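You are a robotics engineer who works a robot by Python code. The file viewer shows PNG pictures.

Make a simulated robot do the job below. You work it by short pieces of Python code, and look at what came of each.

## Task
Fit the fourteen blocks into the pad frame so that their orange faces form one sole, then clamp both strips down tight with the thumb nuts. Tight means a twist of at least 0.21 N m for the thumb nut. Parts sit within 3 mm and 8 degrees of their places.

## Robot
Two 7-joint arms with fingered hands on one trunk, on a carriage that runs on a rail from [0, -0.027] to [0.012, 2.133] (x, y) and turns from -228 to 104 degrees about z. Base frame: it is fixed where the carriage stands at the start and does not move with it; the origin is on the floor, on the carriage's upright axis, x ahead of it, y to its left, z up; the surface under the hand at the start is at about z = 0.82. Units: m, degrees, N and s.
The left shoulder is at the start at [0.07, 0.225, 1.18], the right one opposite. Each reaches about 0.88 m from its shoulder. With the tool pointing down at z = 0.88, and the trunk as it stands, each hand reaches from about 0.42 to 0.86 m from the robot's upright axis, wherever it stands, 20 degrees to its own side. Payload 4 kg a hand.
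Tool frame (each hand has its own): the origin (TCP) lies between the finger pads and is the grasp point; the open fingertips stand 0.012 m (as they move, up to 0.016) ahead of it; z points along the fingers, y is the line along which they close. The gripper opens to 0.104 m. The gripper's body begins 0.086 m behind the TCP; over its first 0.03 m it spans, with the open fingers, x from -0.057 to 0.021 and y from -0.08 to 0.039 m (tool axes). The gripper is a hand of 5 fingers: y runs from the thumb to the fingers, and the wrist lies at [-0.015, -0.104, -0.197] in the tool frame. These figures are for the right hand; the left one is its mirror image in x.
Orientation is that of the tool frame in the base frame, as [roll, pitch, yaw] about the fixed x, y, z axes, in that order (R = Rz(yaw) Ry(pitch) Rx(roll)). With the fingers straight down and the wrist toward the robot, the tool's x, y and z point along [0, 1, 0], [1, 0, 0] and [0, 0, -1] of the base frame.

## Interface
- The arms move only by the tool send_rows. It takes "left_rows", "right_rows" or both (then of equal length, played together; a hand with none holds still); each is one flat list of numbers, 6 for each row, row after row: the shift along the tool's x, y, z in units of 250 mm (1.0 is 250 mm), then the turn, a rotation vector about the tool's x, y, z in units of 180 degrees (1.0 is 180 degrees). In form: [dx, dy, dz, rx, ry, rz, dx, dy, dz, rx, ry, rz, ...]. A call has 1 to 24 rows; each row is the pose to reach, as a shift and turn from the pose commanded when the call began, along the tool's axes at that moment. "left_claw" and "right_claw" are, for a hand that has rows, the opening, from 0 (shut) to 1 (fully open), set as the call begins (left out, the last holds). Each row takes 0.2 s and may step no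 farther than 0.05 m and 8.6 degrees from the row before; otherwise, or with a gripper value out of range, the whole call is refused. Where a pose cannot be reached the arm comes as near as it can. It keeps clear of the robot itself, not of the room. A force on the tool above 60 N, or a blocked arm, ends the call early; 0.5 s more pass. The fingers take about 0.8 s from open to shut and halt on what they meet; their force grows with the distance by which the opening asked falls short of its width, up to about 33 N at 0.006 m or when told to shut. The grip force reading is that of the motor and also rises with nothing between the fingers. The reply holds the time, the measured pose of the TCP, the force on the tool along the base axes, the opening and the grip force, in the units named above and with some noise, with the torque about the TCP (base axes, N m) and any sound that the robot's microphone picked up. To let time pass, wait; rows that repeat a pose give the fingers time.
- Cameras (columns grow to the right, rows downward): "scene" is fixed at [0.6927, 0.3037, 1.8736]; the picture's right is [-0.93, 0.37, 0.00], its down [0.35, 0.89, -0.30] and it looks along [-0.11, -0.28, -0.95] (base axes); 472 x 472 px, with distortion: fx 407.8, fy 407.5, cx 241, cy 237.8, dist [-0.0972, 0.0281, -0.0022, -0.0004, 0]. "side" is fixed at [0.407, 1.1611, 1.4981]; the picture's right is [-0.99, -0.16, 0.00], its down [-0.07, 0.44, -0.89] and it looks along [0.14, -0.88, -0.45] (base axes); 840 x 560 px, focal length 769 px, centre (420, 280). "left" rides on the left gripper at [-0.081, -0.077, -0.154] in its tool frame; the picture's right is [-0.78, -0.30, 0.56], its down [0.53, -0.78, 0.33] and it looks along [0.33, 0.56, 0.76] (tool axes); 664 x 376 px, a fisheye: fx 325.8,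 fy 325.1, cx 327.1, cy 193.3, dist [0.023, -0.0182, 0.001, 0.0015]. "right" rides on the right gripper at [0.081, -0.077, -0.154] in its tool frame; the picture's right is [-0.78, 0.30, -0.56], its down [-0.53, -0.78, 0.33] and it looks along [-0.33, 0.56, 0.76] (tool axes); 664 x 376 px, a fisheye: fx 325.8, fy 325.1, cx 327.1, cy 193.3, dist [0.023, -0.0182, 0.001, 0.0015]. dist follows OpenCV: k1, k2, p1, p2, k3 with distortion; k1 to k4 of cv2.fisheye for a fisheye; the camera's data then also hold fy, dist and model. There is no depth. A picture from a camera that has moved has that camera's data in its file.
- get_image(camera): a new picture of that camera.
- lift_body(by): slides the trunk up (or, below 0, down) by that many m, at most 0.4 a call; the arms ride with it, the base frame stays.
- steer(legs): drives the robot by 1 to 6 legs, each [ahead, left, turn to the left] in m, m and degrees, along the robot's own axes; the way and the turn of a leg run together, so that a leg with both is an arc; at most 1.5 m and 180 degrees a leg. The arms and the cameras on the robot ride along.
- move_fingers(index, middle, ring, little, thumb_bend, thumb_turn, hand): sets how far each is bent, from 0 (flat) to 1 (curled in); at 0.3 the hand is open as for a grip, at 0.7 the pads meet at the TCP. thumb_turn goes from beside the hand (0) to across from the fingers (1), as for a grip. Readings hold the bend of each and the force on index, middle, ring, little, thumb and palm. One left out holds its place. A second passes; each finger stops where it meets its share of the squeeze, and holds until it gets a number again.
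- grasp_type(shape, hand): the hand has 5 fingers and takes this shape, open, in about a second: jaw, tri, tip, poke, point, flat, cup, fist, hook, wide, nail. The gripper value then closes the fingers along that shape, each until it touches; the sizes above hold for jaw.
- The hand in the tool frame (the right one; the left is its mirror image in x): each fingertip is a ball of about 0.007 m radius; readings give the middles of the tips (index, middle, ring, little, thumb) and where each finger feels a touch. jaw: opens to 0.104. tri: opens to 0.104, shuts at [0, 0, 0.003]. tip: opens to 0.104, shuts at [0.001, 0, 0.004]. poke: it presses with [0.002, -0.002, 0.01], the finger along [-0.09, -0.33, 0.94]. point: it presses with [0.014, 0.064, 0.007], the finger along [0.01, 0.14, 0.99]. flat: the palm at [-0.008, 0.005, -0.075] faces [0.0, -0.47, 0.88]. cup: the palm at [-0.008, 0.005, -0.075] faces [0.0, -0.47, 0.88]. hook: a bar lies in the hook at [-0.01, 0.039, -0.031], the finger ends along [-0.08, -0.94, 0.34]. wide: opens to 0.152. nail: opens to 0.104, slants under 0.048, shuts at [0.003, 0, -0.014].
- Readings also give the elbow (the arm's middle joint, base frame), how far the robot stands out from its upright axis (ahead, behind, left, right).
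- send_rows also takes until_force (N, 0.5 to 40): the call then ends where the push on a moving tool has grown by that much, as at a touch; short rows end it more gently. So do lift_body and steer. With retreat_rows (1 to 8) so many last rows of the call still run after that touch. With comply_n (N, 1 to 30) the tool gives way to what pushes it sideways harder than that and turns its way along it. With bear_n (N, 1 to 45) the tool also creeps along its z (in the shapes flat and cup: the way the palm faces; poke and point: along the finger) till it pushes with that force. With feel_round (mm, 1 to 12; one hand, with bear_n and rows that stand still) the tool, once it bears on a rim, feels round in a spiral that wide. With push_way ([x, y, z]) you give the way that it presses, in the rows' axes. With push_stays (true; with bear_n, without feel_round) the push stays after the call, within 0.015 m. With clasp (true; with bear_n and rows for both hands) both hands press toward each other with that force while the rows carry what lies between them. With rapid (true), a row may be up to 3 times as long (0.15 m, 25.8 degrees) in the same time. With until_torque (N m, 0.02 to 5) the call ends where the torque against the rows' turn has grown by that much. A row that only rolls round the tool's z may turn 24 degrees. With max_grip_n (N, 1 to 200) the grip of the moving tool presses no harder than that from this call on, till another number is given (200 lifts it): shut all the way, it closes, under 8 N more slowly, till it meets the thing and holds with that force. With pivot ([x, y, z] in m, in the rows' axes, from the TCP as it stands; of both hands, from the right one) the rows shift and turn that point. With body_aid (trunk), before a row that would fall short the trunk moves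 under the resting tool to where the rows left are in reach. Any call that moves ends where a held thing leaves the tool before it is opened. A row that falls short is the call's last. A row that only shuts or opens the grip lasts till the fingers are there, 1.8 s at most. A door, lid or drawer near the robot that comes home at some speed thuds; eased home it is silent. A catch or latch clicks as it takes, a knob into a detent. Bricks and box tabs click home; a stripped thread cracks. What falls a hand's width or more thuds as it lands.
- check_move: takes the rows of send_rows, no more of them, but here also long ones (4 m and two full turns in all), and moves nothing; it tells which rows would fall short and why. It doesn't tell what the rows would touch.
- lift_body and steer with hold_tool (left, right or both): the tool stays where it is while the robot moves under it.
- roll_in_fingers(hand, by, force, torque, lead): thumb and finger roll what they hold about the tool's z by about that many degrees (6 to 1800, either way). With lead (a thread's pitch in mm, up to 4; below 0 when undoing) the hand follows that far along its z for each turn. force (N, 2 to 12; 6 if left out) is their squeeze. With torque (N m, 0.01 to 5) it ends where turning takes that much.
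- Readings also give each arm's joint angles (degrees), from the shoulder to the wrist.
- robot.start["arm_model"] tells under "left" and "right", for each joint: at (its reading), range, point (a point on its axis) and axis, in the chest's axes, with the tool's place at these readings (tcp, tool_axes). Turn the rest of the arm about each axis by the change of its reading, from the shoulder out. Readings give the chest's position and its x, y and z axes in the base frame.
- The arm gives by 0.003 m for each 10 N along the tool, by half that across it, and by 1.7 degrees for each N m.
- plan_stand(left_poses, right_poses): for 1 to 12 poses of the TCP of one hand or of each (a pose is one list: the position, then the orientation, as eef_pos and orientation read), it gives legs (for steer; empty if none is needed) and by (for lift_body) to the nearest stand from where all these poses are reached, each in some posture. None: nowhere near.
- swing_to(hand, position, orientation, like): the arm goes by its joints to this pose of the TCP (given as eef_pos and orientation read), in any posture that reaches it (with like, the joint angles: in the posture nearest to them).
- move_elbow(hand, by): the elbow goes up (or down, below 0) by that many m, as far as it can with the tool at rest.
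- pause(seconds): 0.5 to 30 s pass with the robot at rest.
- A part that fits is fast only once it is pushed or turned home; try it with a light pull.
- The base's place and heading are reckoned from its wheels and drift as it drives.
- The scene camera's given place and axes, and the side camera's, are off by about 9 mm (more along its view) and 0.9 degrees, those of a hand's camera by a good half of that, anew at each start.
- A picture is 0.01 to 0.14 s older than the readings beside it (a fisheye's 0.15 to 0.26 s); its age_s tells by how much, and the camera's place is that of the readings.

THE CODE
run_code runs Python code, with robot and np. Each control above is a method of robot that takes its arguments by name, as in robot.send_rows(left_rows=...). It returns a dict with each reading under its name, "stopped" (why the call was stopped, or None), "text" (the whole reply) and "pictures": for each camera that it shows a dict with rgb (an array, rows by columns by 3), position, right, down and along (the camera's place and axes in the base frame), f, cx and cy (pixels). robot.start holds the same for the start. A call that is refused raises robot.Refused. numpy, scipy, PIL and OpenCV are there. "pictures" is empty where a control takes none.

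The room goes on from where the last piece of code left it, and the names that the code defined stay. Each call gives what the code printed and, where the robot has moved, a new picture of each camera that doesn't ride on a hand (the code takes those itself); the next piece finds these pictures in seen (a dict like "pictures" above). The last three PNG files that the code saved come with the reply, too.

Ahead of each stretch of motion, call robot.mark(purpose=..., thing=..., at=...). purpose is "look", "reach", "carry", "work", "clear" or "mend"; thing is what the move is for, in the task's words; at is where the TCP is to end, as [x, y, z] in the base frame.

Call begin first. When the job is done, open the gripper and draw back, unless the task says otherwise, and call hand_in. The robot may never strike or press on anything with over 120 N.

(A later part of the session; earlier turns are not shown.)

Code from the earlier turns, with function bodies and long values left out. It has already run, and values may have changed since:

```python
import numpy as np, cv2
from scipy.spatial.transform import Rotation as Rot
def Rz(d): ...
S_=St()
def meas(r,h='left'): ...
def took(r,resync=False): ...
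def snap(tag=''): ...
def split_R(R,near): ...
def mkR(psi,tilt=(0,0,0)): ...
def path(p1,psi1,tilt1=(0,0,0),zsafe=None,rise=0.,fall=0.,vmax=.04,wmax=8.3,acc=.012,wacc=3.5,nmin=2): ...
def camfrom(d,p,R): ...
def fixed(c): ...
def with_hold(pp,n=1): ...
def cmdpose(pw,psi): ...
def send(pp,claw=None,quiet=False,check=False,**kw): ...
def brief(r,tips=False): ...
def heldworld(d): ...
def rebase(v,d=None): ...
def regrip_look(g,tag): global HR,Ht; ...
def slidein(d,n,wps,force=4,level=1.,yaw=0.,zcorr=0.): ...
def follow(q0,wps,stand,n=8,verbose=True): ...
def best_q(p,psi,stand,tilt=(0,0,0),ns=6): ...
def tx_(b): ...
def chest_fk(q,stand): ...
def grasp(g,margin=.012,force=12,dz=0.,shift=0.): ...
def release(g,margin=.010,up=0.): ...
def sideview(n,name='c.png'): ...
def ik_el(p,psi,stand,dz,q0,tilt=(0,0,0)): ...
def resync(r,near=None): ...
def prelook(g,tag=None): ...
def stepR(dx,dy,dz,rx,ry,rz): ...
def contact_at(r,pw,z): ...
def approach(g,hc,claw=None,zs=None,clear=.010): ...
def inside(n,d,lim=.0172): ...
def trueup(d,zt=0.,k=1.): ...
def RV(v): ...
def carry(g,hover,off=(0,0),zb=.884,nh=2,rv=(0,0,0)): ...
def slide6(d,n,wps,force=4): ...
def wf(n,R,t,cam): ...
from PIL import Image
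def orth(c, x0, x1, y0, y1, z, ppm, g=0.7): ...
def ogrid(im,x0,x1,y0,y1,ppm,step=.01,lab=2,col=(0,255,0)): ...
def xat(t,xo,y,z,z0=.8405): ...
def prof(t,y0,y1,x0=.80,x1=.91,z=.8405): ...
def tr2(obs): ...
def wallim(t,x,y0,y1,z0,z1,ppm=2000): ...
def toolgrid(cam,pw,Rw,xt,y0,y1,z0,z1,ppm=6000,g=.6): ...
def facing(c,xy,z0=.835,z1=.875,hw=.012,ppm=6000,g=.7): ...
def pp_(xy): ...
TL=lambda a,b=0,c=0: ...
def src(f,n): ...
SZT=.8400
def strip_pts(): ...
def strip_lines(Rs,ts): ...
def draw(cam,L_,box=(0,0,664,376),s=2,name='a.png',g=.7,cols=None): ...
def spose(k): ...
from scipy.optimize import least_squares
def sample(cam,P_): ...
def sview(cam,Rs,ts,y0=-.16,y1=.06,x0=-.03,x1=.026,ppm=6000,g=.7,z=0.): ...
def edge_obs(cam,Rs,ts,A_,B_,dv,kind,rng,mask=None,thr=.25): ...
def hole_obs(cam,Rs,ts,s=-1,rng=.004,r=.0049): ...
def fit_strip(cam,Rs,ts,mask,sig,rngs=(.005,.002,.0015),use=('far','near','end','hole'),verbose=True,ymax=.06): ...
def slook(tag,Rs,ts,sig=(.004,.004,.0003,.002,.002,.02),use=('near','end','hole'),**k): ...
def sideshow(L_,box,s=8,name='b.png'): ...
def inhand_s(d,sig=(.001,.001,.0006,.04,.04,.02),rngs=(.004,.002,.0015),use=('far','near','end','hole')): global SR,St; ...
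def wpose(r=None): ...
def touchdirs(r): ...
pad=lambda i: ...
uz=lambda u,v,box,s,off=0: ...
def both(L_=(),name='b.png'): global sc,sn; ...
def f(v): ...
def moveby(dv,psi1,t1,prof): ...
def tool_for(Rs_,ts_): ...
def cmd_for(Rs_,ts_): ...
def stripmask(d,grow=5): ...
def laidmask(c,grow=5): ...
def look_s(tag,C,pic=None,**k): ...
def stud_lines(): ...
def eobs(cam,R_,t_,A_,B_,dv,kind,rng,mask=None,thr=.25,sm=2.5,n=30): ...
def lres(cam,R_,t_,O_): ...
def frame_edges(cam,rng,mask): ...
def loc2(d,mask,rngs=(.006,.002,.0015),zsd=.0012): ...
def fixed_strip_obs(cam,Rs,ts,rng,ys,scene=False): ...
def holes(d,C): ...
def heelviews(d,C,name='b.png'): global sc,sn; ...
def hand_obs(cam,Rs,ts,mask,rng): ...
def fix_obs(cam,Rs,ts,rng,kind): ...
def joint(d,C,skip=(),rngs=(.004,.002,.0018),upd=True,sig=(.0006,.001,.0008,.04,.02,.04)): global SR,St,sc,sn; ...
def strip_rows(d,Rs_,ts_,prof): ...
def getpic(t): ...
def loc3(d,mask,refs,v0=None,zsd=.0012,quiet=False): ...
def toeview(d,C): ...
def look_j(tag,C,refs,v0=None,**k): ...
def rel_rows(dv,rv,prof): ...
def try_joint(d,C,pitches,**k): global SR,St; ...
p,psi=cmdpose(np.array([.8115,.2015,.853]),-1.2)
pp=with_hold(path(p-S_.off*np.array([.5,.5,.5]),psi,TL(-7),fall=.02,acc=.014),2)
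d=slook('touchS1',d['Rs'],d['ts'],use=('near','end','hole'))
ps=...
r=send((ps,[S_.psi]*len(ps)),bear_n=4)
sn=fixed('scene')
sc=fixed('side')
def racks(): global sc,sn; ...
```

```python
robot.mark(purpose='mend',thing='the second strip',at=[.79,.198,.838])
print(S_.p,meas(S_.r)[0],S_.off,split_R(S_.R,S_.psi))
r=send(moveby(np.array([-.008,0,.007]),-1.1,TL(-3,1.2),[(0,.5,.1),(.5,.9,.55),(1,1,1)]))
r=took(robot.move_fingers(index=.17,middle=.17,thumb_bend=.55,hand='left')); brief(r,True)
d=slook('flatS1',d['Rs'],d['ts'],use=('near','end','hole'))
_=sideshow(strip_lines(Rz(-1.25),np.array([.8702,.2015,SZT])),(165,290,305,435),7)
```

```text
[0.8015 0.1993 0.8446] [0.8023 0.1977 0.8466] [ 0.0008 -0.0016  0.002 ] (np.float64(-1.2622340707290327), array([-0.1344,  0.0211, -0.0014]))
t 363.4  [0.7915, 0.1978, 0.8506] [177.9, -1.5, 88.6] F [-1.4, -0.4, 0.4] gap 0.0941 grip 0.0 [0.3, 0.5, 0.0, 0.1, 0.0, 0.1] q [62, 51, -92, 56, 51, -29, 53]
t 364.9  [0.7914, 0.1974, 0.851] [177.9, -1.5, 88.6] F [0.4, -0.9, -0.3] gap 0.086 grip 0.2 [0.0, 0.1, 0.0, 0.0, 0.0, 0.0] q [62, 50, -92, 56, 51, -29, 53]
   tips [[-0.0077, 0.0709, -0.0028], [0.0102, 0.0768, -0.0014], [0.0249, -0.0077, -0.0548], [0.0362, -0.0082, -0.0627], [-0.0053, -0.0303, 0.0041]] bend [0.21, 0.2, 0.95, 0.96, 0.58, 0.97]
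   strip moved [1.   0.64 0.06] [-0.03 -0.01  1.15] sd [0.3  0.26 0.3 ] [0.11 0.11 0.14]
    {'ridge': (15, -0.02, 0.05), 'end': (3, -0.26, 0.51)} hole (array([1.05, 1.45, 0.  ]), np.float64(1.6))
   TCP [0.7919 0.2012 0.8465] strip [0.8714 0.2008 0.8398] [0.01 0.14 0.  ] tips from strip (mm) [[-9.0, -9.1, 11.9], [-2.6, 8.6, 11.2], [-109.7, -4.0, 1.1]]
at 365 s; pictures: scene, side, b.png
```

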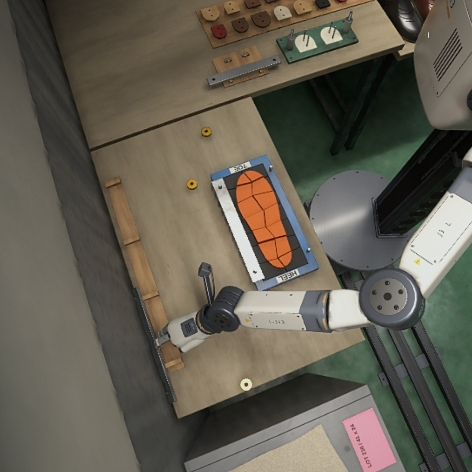

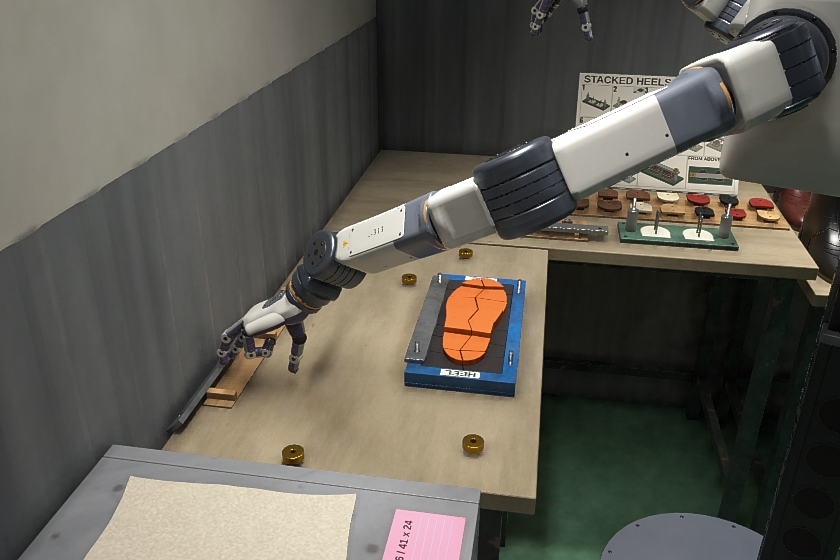

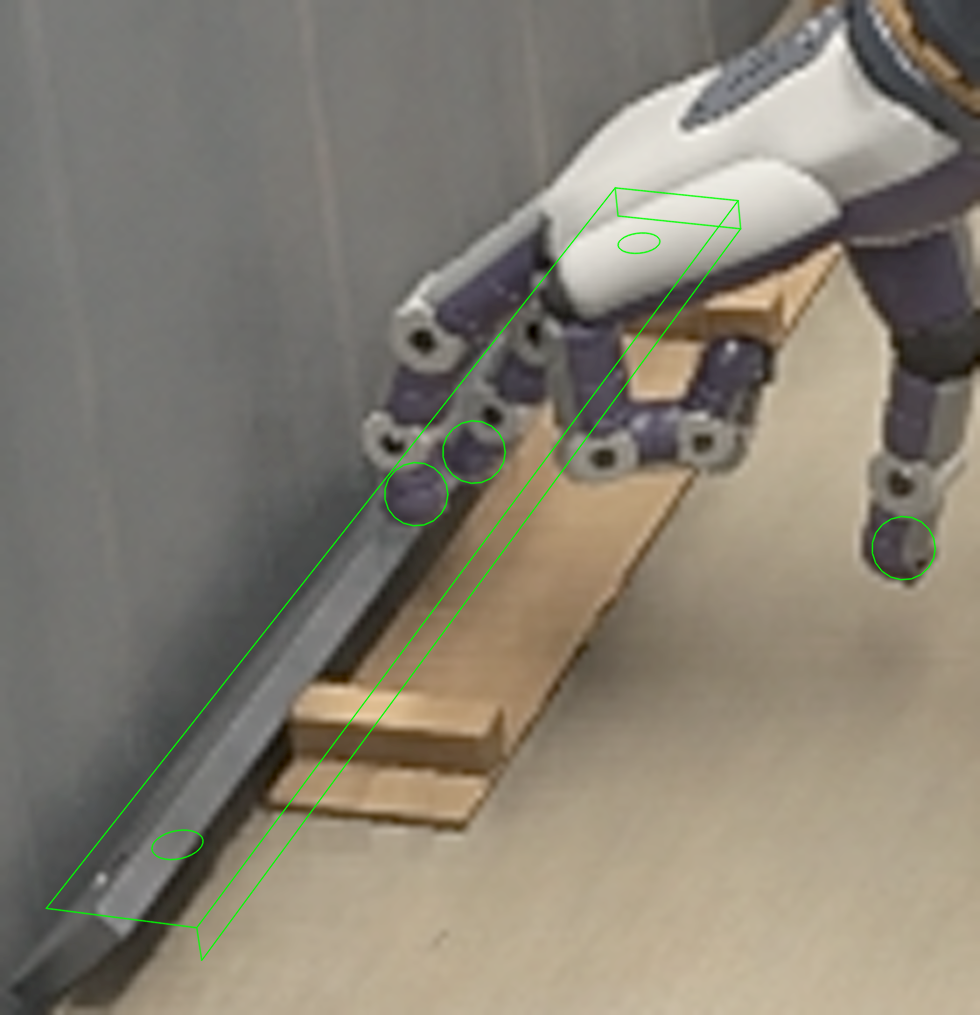

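```python
sn=fixed('scene'); sc=fixed('side')
a=draw(sc,[],(155,300,285,445),7,None); b=draw(sn,[],(120,275,205,420),7,None)
Image.fromarray(np.hstack([a,b])).save('b.png')
d=snap('fellS1'); d['c0']=camfrom(d,*wpose()); _=draw(d['c0'],[],(150,0,664,300),3,'a.png')
```

```text
at 365 s; pictures: b.png, a.png
```

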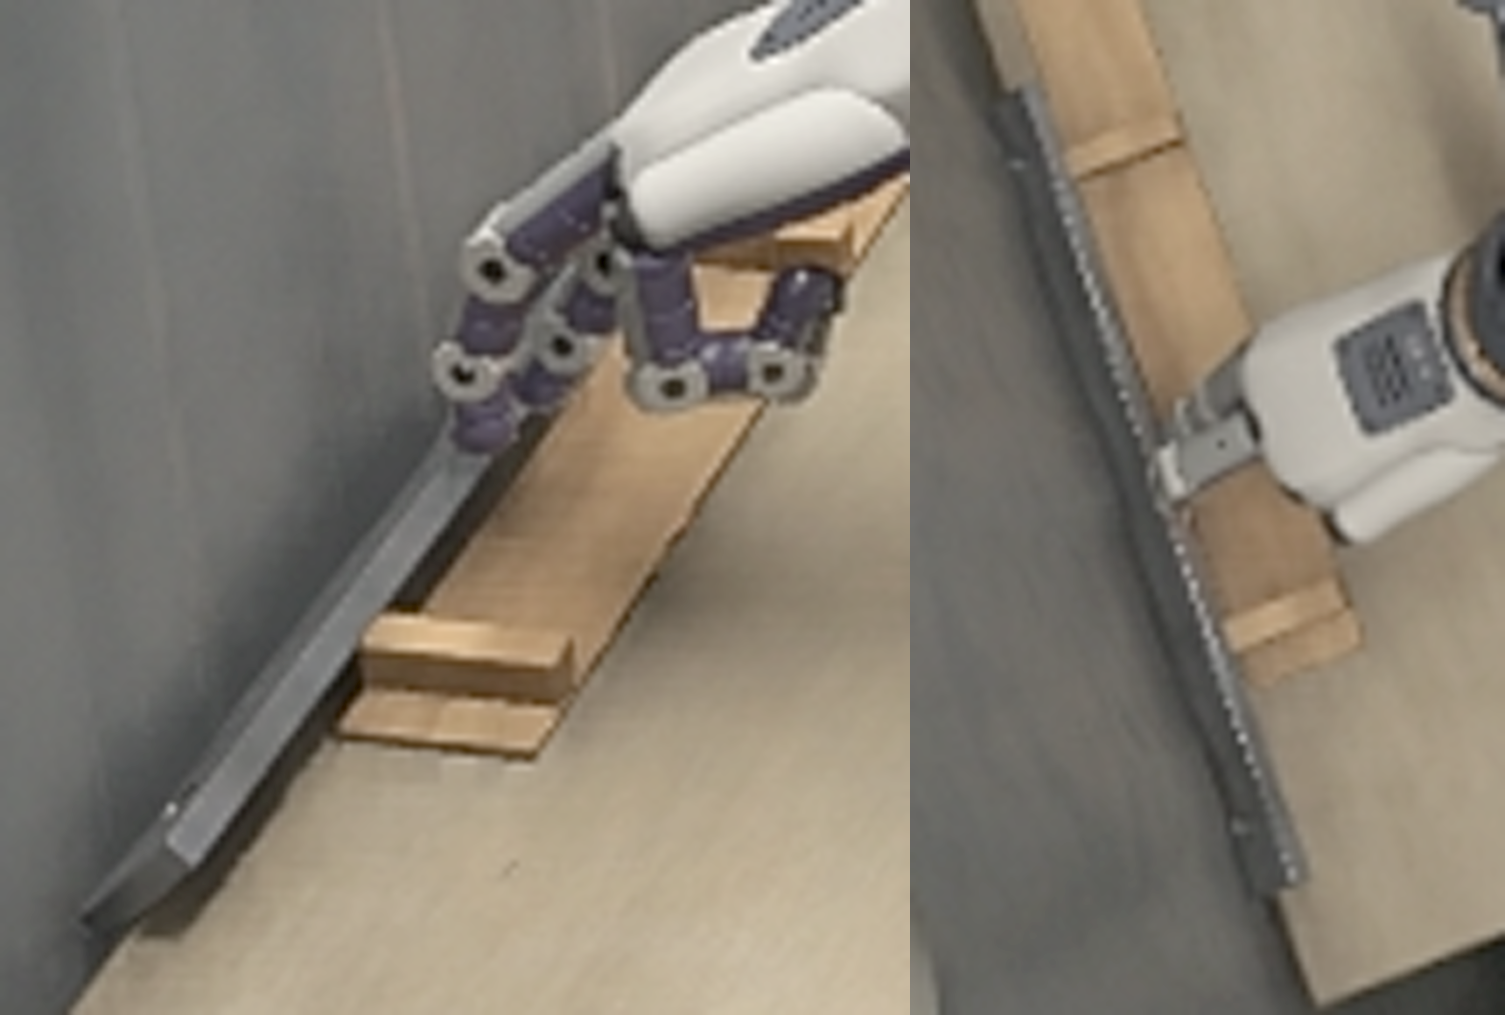

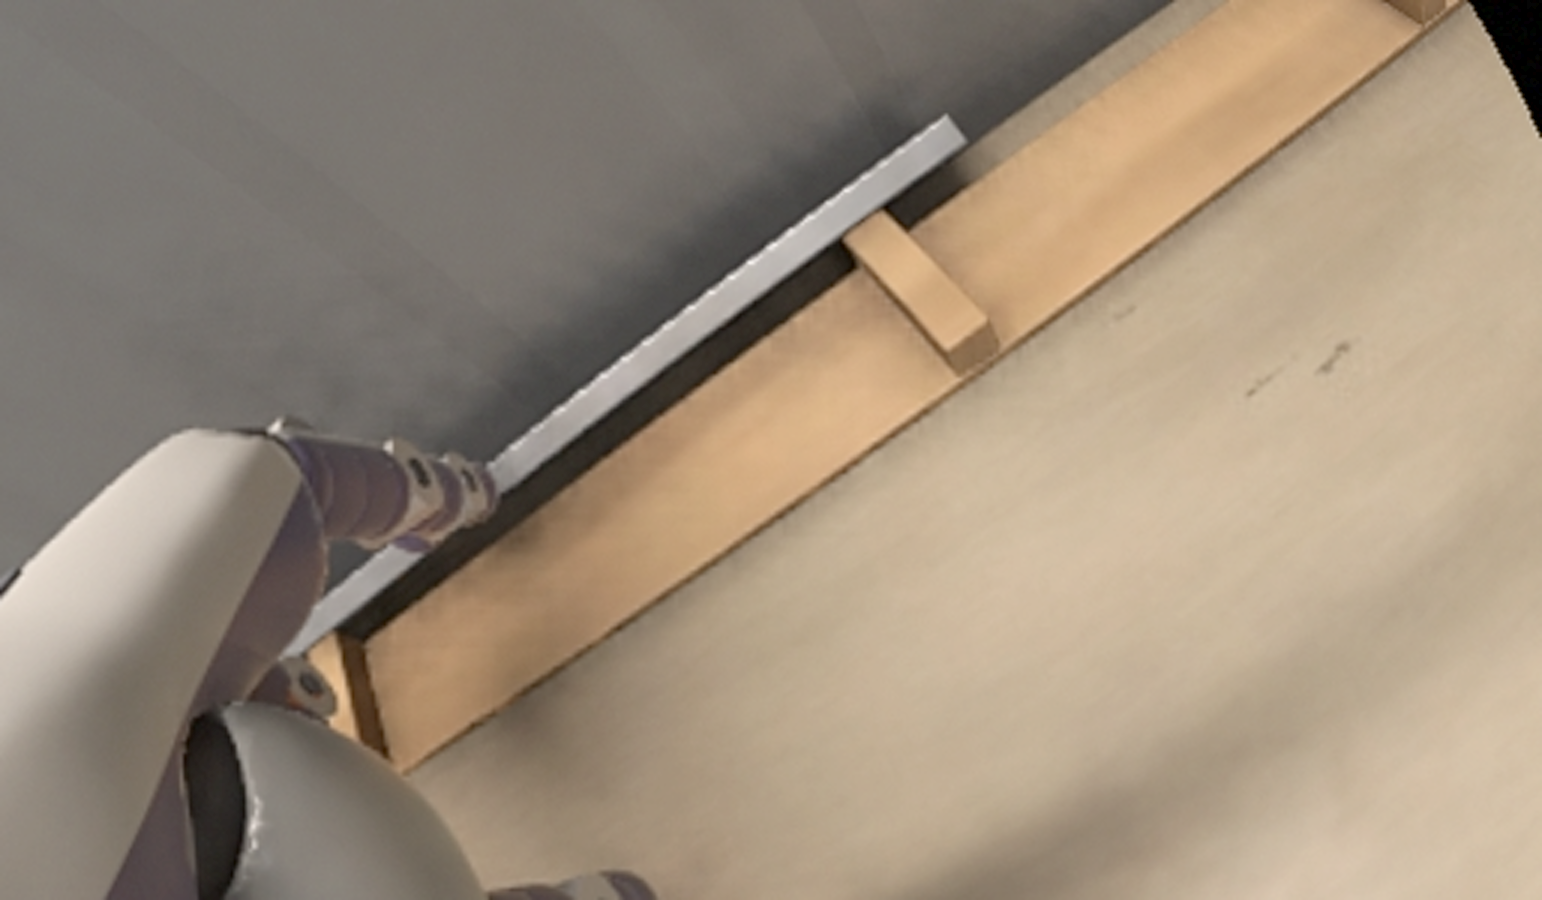

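```python
V_=strip_pts(); ch=d['c0']
ob=[(sc,2,uz(165,838,(155,300),7)),(sc,6,uz(192,866,(155,300),7)),(sc,1,uz(82,912,(155,300),7)),
    (sn,6,uz(1308,880,(120,275),7,910)),(sn,2,uz(1292,886,(120,275),7,910)),(sn,7,uz(1028,88,(120,275),7,910)),
    (ch,3,uz(947,114,(150,0),3)),(ch,7,uz(968,142,(150,0),3))]
def f(v):
    R_=Rot.from_euler('yxz',v[3:]).as_matrix(); return np.concatenate([c.proj((R_@V_[i]+v[:3])[None])[0]-uv for c,i,uv in ob])
s=least_squares(f,[.89,.2,.828,.8,0,0]); print(s.x[:3],np.degrees(s.x[3:]),s.fun.round(1))
Rs=Rot.from_euler('yxz',s.x[3:]).as_matrix(); ts=s.x[:3]; print((V_@Rs.T+ts).round(4))
print('toe rail far',ch.back(np.array([uz(885,210,(150,0),3),uz(843,240,(150,0),3)]),.832).round(4),'near',ch.back(np.array([uz(990,318,(150,0),3),uz(947,352,(150,0),3)]),.832).round(4))
print('heel rail far',sc.back(np.array([uz(362,645,(155,300),7)]),.832).round(4),'near',sc.back(np.array([uz(555,665,(155,300),7)]),.832).round(4))
print('rack far',ch.back(np.array([uz(1100,92,(150,0),3),uz(600,455,(150,0),3)]),.8204).round(4),'table edge',ch.back(np.array([uz(1100,52,(150,0),3)]),.8153).round(4))
L_=strip_lines(Rs,ts)
a=draw(sc,L_,(155,300,285,445),7,None); b=draw(sn,L_,(120,275,205,420),7,None); Image.fromarray(np.hstack([a,b])).save('b.png'); _=draw(ch,L_,(150,0,664,300),3,'a.png')
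```

```text
[0.893 0.199 0.826] [45.7484  0.9153  0.5773] [-0.  -0.3  0.5 -0.6 -1.1  1.   0.3 -0.9  0.  -0.6  0.7 -0.6 -0.1  0.2 -0.2 -0.2]
[[0.9057 0.0493 0.8121]
 [0.9027 0.3493 0.8169]
 [0.8803 0.3487 0.8399]
 [0.8833 0.0487 0.8351]
 [0.9    0.0494 0.8065]
 [0.897  0.3493 0.8113]
 [0.8746 0.3487 0.8343]
 [0.8776 0.0488 0.8295]]
toe rail far [[0.873  0.0767 0.832 ]
 [0.8733 0.0891 0.832 ]] near [[0.8305 0.0769 0.832 ]
 [0.83   0.0887 0.832 ]]
heel rail far [[0.8743 0.2689 0.832 ]] near [[0.8312 0.2686 0.832 ]]
rack far [[0.8737 0.0101 0.8204]
 [0.876  0.1696 0.8204]] table edge [[ 0.8898 -0.0038  0.8153]]
at 365 s; pictures: b.png, a.png
```

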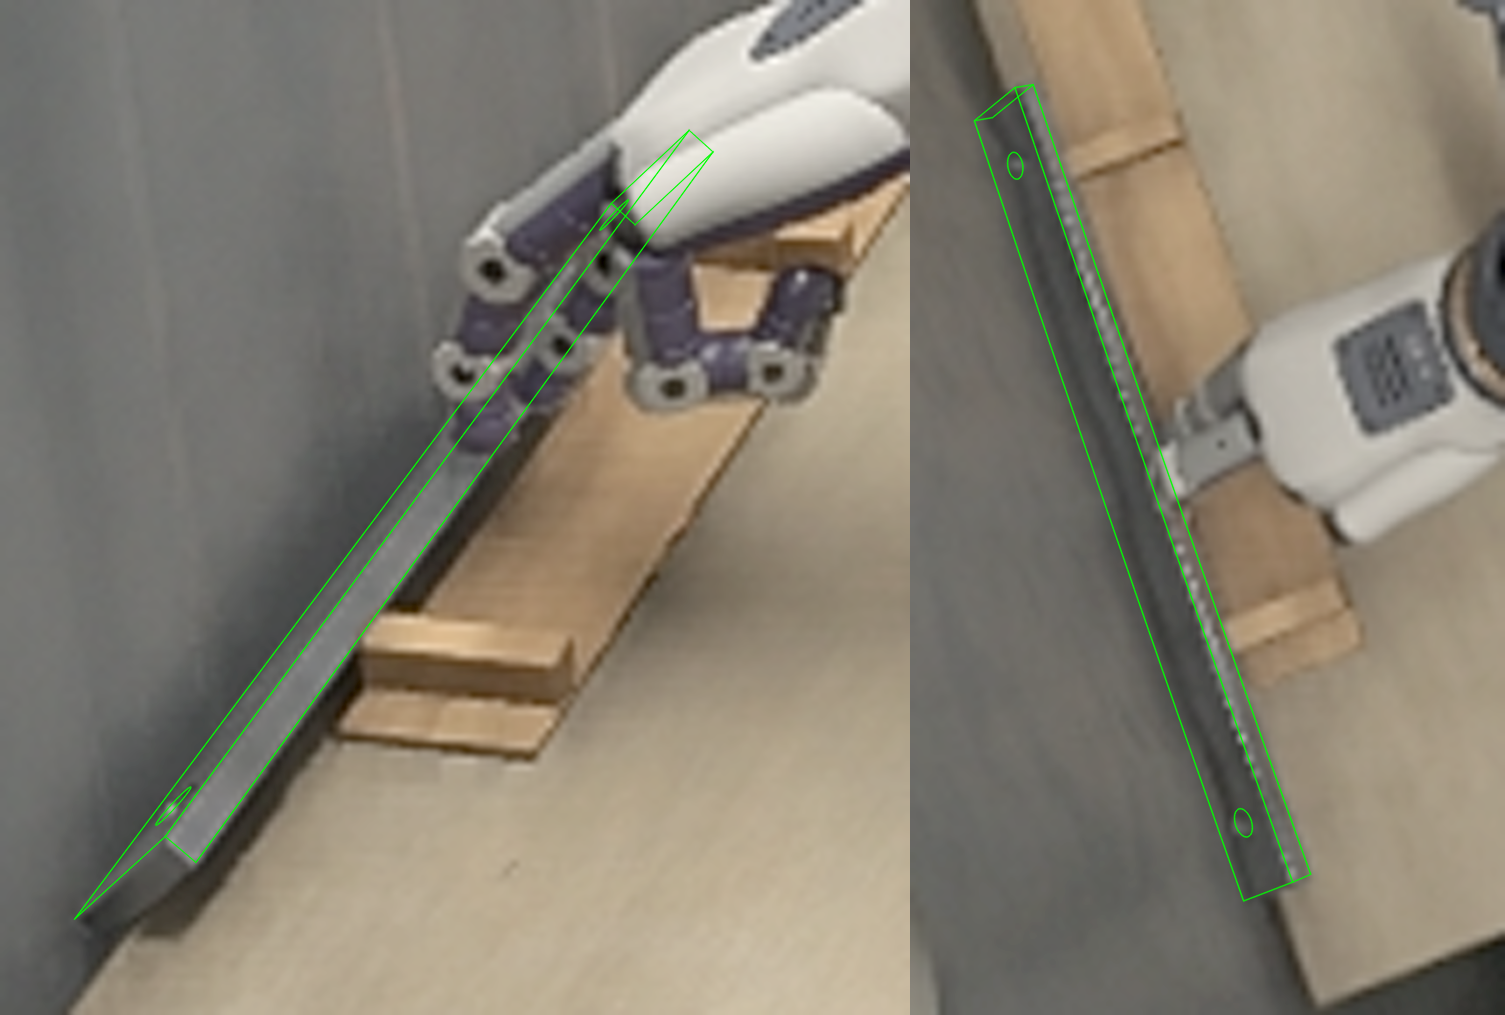

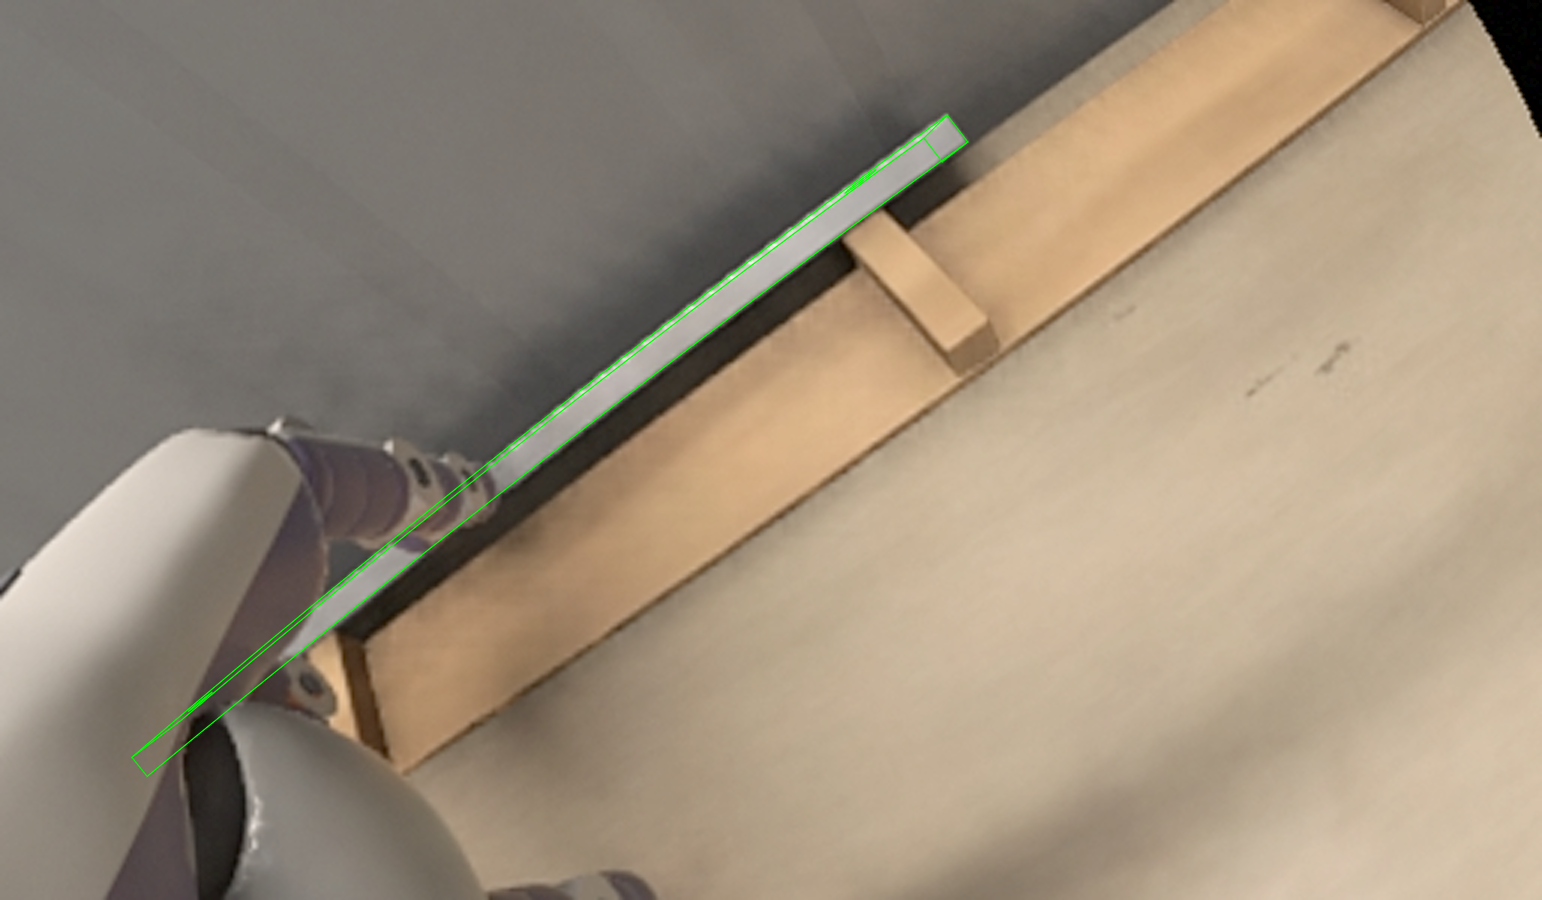

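```python
robot.mark(purpose='mend',thing='the second strip',at=[.825,.212,.836])
r=took(robot.grasp_type(shape='point',hand='left')); brief(r,True)
pw,Rw=wpose(); print((np.array(r['left_fingertips'])@Rw.T+pw).round(4)); print(S_.p,meas(r)[0],split_R(S_.R,S_.psi))
LEAN=(Rot.from_euler('y',np.radians(46)).as_matrix(),np.array([.8915,.2015,.8284]))
_=sideshow(strip_lines(*LEAN),(165,290,305,435),7)
```

```text
t 366.5  [0.7913, 0.1974, 0.8511] [177.9, -1.5, 88.6] F [0.0, -0.3, -0.3] gap 0.0 grip 0.0 [0.0, 0.0, 0.0, 0.1, 0.0, 0.1] q [62, 50, -92, 56, 51, -30, 53]
   tips [[-0.0141, 0.0683, -0.0019], [0.0101, -0.0077, -0.0552], [0.0254, -0.0102, -0.0591], [0.0391, -0.0112, -0.0621], [-0.0192, 0.031, -0.0264]] bend [0.25, 0.99, 0.98, 0.97, 0.99, 0.59]
[[0.8596 0.1853 0.8506]
 [0.7823 0.2101 0.9017]
 [0.78   0.2254 0.9059]
 [0.7793 0.239  0.9092]
 [0.8213 0.1806 0.8736]]
[0.7935 0.1993 0.8516] [0.7913 0.1974 0.8511] (np.float64(-1.1314506990188193), array([-0.0524,  0.021 , -0.0005]))
at 366 s; pictures: scene, side, b.png
```

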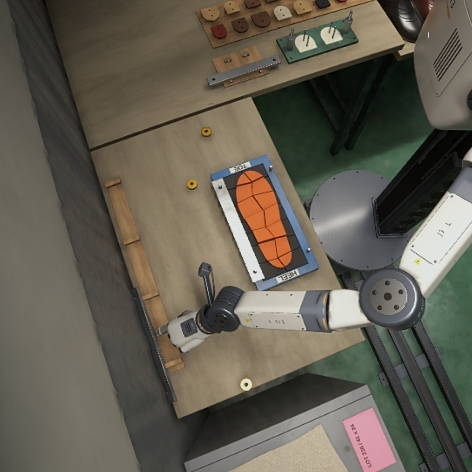

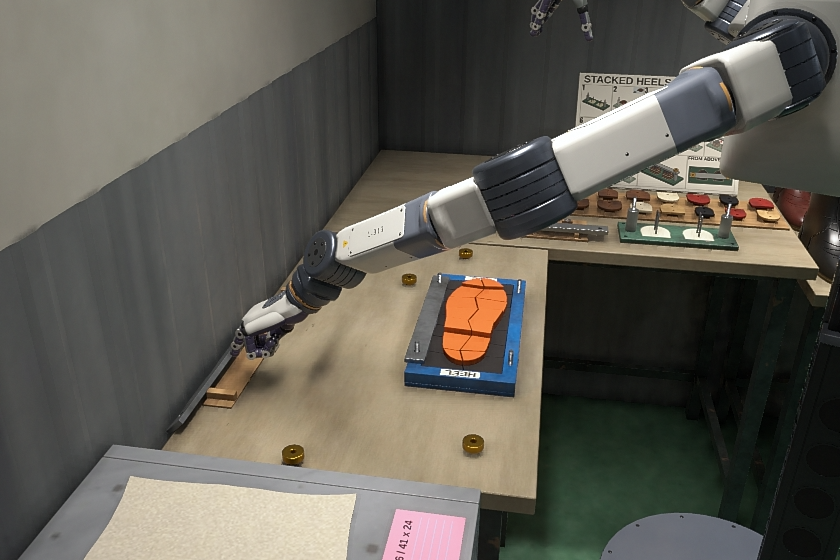

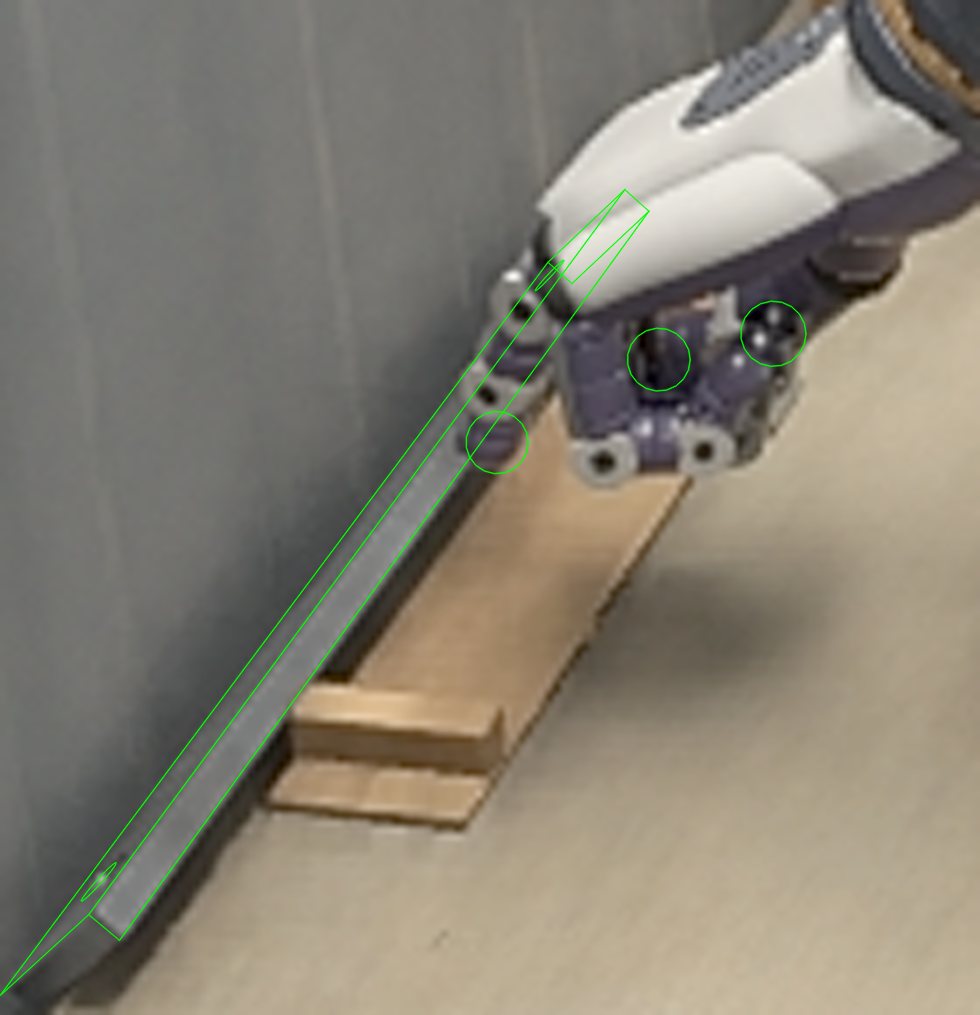

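```python
def ball(r=None):
    r=r or S_.r; pw,Rw=wpose(r); return pw+Rw@np.array(r['left_fingertips'][0])
def ball_rows(wps):
    "ball shifts (mm) from where it is, with tool tilt (deg) and psi"
    b=np.array(S_.r['left_fingertips'][0]); b0=S_.p+S_.R@b; ps=[];pz=[]
    for dx,dy,dz,tl,psi in wps:
        R_=mkR(psi,TL(tl)); ps.append((b0+np.array([dx,dy,dz])/1000-R_@b,R_)); pz.append(psi)
    return ps,pz
b0=ball(); dv=(np.array([.8875,.2015,.8495])-b0)*1000; print(dv)
w=[(dv[0]*a,dv[1]*c,dv[2]*a+h,-3-15*c,-1+c) for a,c,h in [(.03,.08,2.5),(.15,.28,4.5),(.35,.55,5.5),(.6,.8,5.5),(.82,.95,4),(.95,1,2),(1,1,0),(1,1,0),(1,1,0)]]
r=send(ball_rows(w),check=True); print(ball().round(4))
_=sideshow(strip_lines(*LEAN),(180,310,280,410),9)
d=snap('hovP'); d['c0']=camfrom(d,*wpose())
th=np.linspace(0,6.3,20); c=d['c0']; _=draw(c,strip_lines(*LEAN)+[ball()+.007*(np.outer(np.cos(th),c.R[:,0])+np.outer(np.sin(th),c.R[:,1]))]+[np.linspace([x,-.05,z],[x,.3,z],40) for x,z in ((.8915,.8153),(.8325,.8204),(.876,.8204))],(150,0,664,300),3,'a.png')
```

```text
[27.8884 16.1535 -1.1101]
t 368.5  [0.8235, 0.2129, 0.8314] [163.1, -0.2, 89.5] F [0.1, -0.4, 0.1] gap 0.0 grip 0.1 [0.0, 0.0, 0.0, 0.0, 0.1, 0.1] q [49, 47, -77, 49, 11, -19, 82]
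[0.8843 0.2027 0.8454]
at 369 s; pictures: scene, side, b.png, a.png
```

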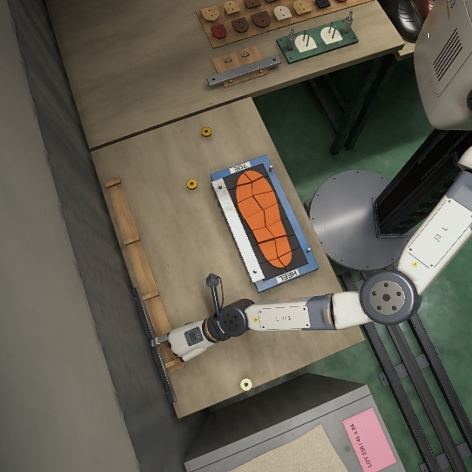

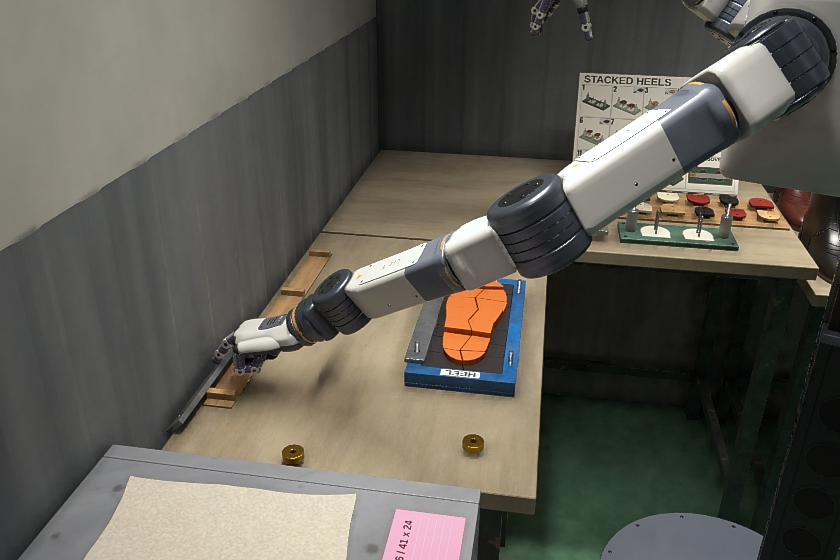

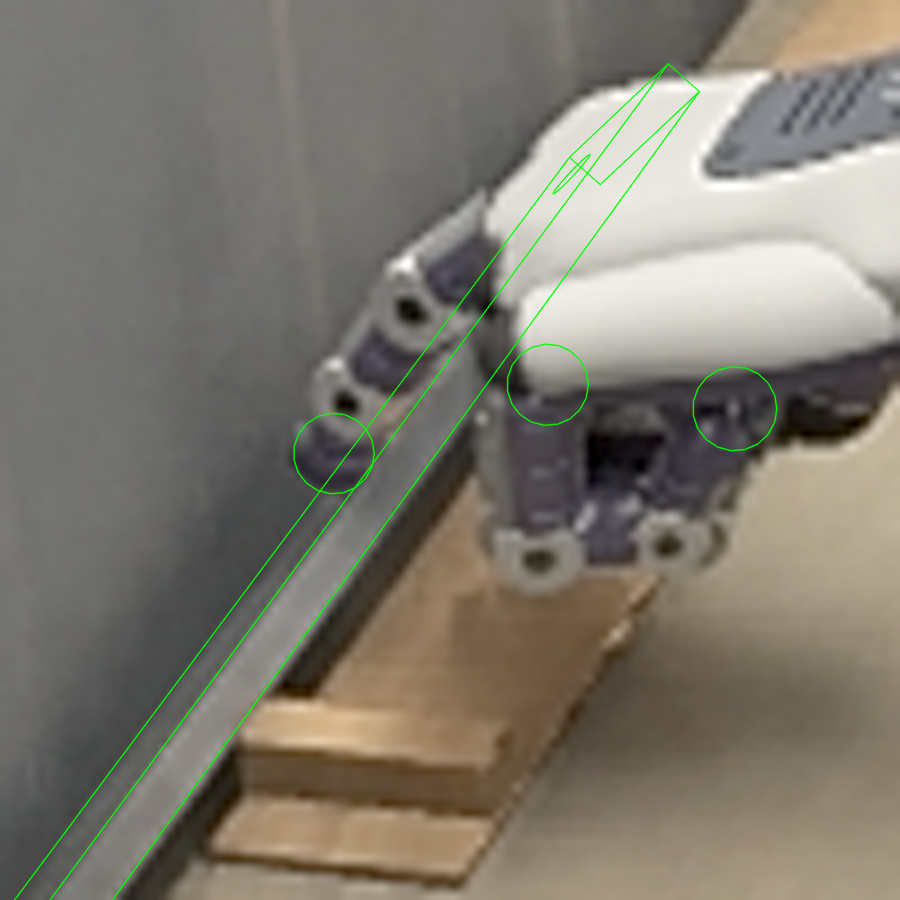

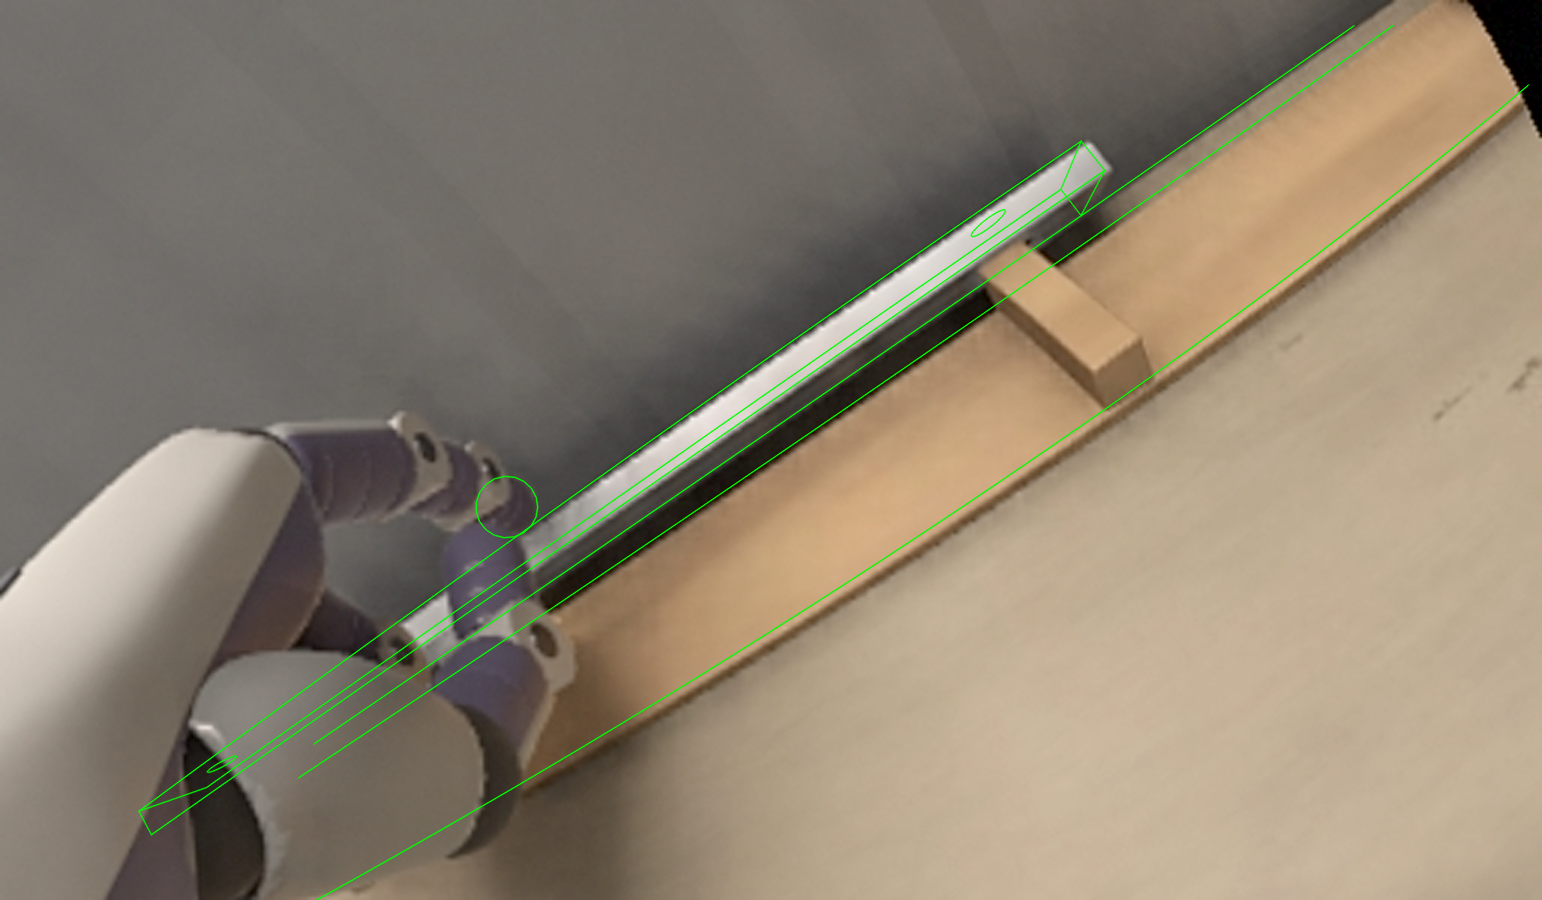

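```python
def shift_rows(w): return [(S_.p+np.array(v)/1000,S_.R.copy()) for v in w],[S_.psi]*len(w)
r=send(shift_rows([(2,-.4,.3),(4,-.8,-.5),(5.3,-1,-2),(5.7,-1,-3.5),(5.7,-1,-5),(5.7,-1,-6.5),(5.7,-1,-8),(5.7,-1,-9)]),until_force=2); brief(r,True); print(ball().round(4),r.get('left_touch')); touchdirs(r)
def pview(L_):
    global d
    _=sideshow(L_,(160,310,280,440),8)
    d=snap('P'); c=d['c0']=camfrom(d,*wpose()); th=np.linspace(0,6.3,20)
    _=draw(c,L_+[ball()+.007*(np.outer(np.cos(th),c.R[:,0])+np.outer(np.sin(th),c.R[:,1]))]+[np.linspace([x,-.05,z],[x,.3,z],40) for x,z in ((.8325,.8204),)],(150,0,664,300),3,'a.png')
pview(strip_lines(*LEAN))
```

```text
t 370.6  [0.8294, 0.2116, 0.8219] [162.9, -0.3, 89.7] F [-0.6, 0.0, 1.2] gap 0.0 grip 0.1 [1.1, 0.0, 0.0, 0.0, 0.0, 0.0] q [49, 45, -77, 44, 11, -17, 81]
t 370.6  [0.8294, 0.2116, 0.8219] [162.9, -0.3, 89.7] F [-0.6, 0.0, 1.2] gap 0.0 grip 0.1 [1.1, 0.0, 0.0, 0.0, 0.0, 0.0] q [49, 45, -77, 44, 11, -17, 81]
   tips [[-0.0138, 0.0636, 0.0], [0.0104, -0.0081, -0.0569], [0.0249, -0.0099, -0.0617], [0.0369, -0.0101, -0.0664], [-0.0178, 0.0306, -0.0266]] bend [0.28, 1.0, 1.0, 1.0, 1.0, 0.87]
[0.8906 0.2012 0.836 ] [[-0.0147, 0.0582, 0.0022], None, None, None, None]
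   finger 0 touch from ball centre (world mm) [-4.5 -0.9 -3.7] elev -39.0
at 371 s; pictures: scene, side, b.png, a.png
```

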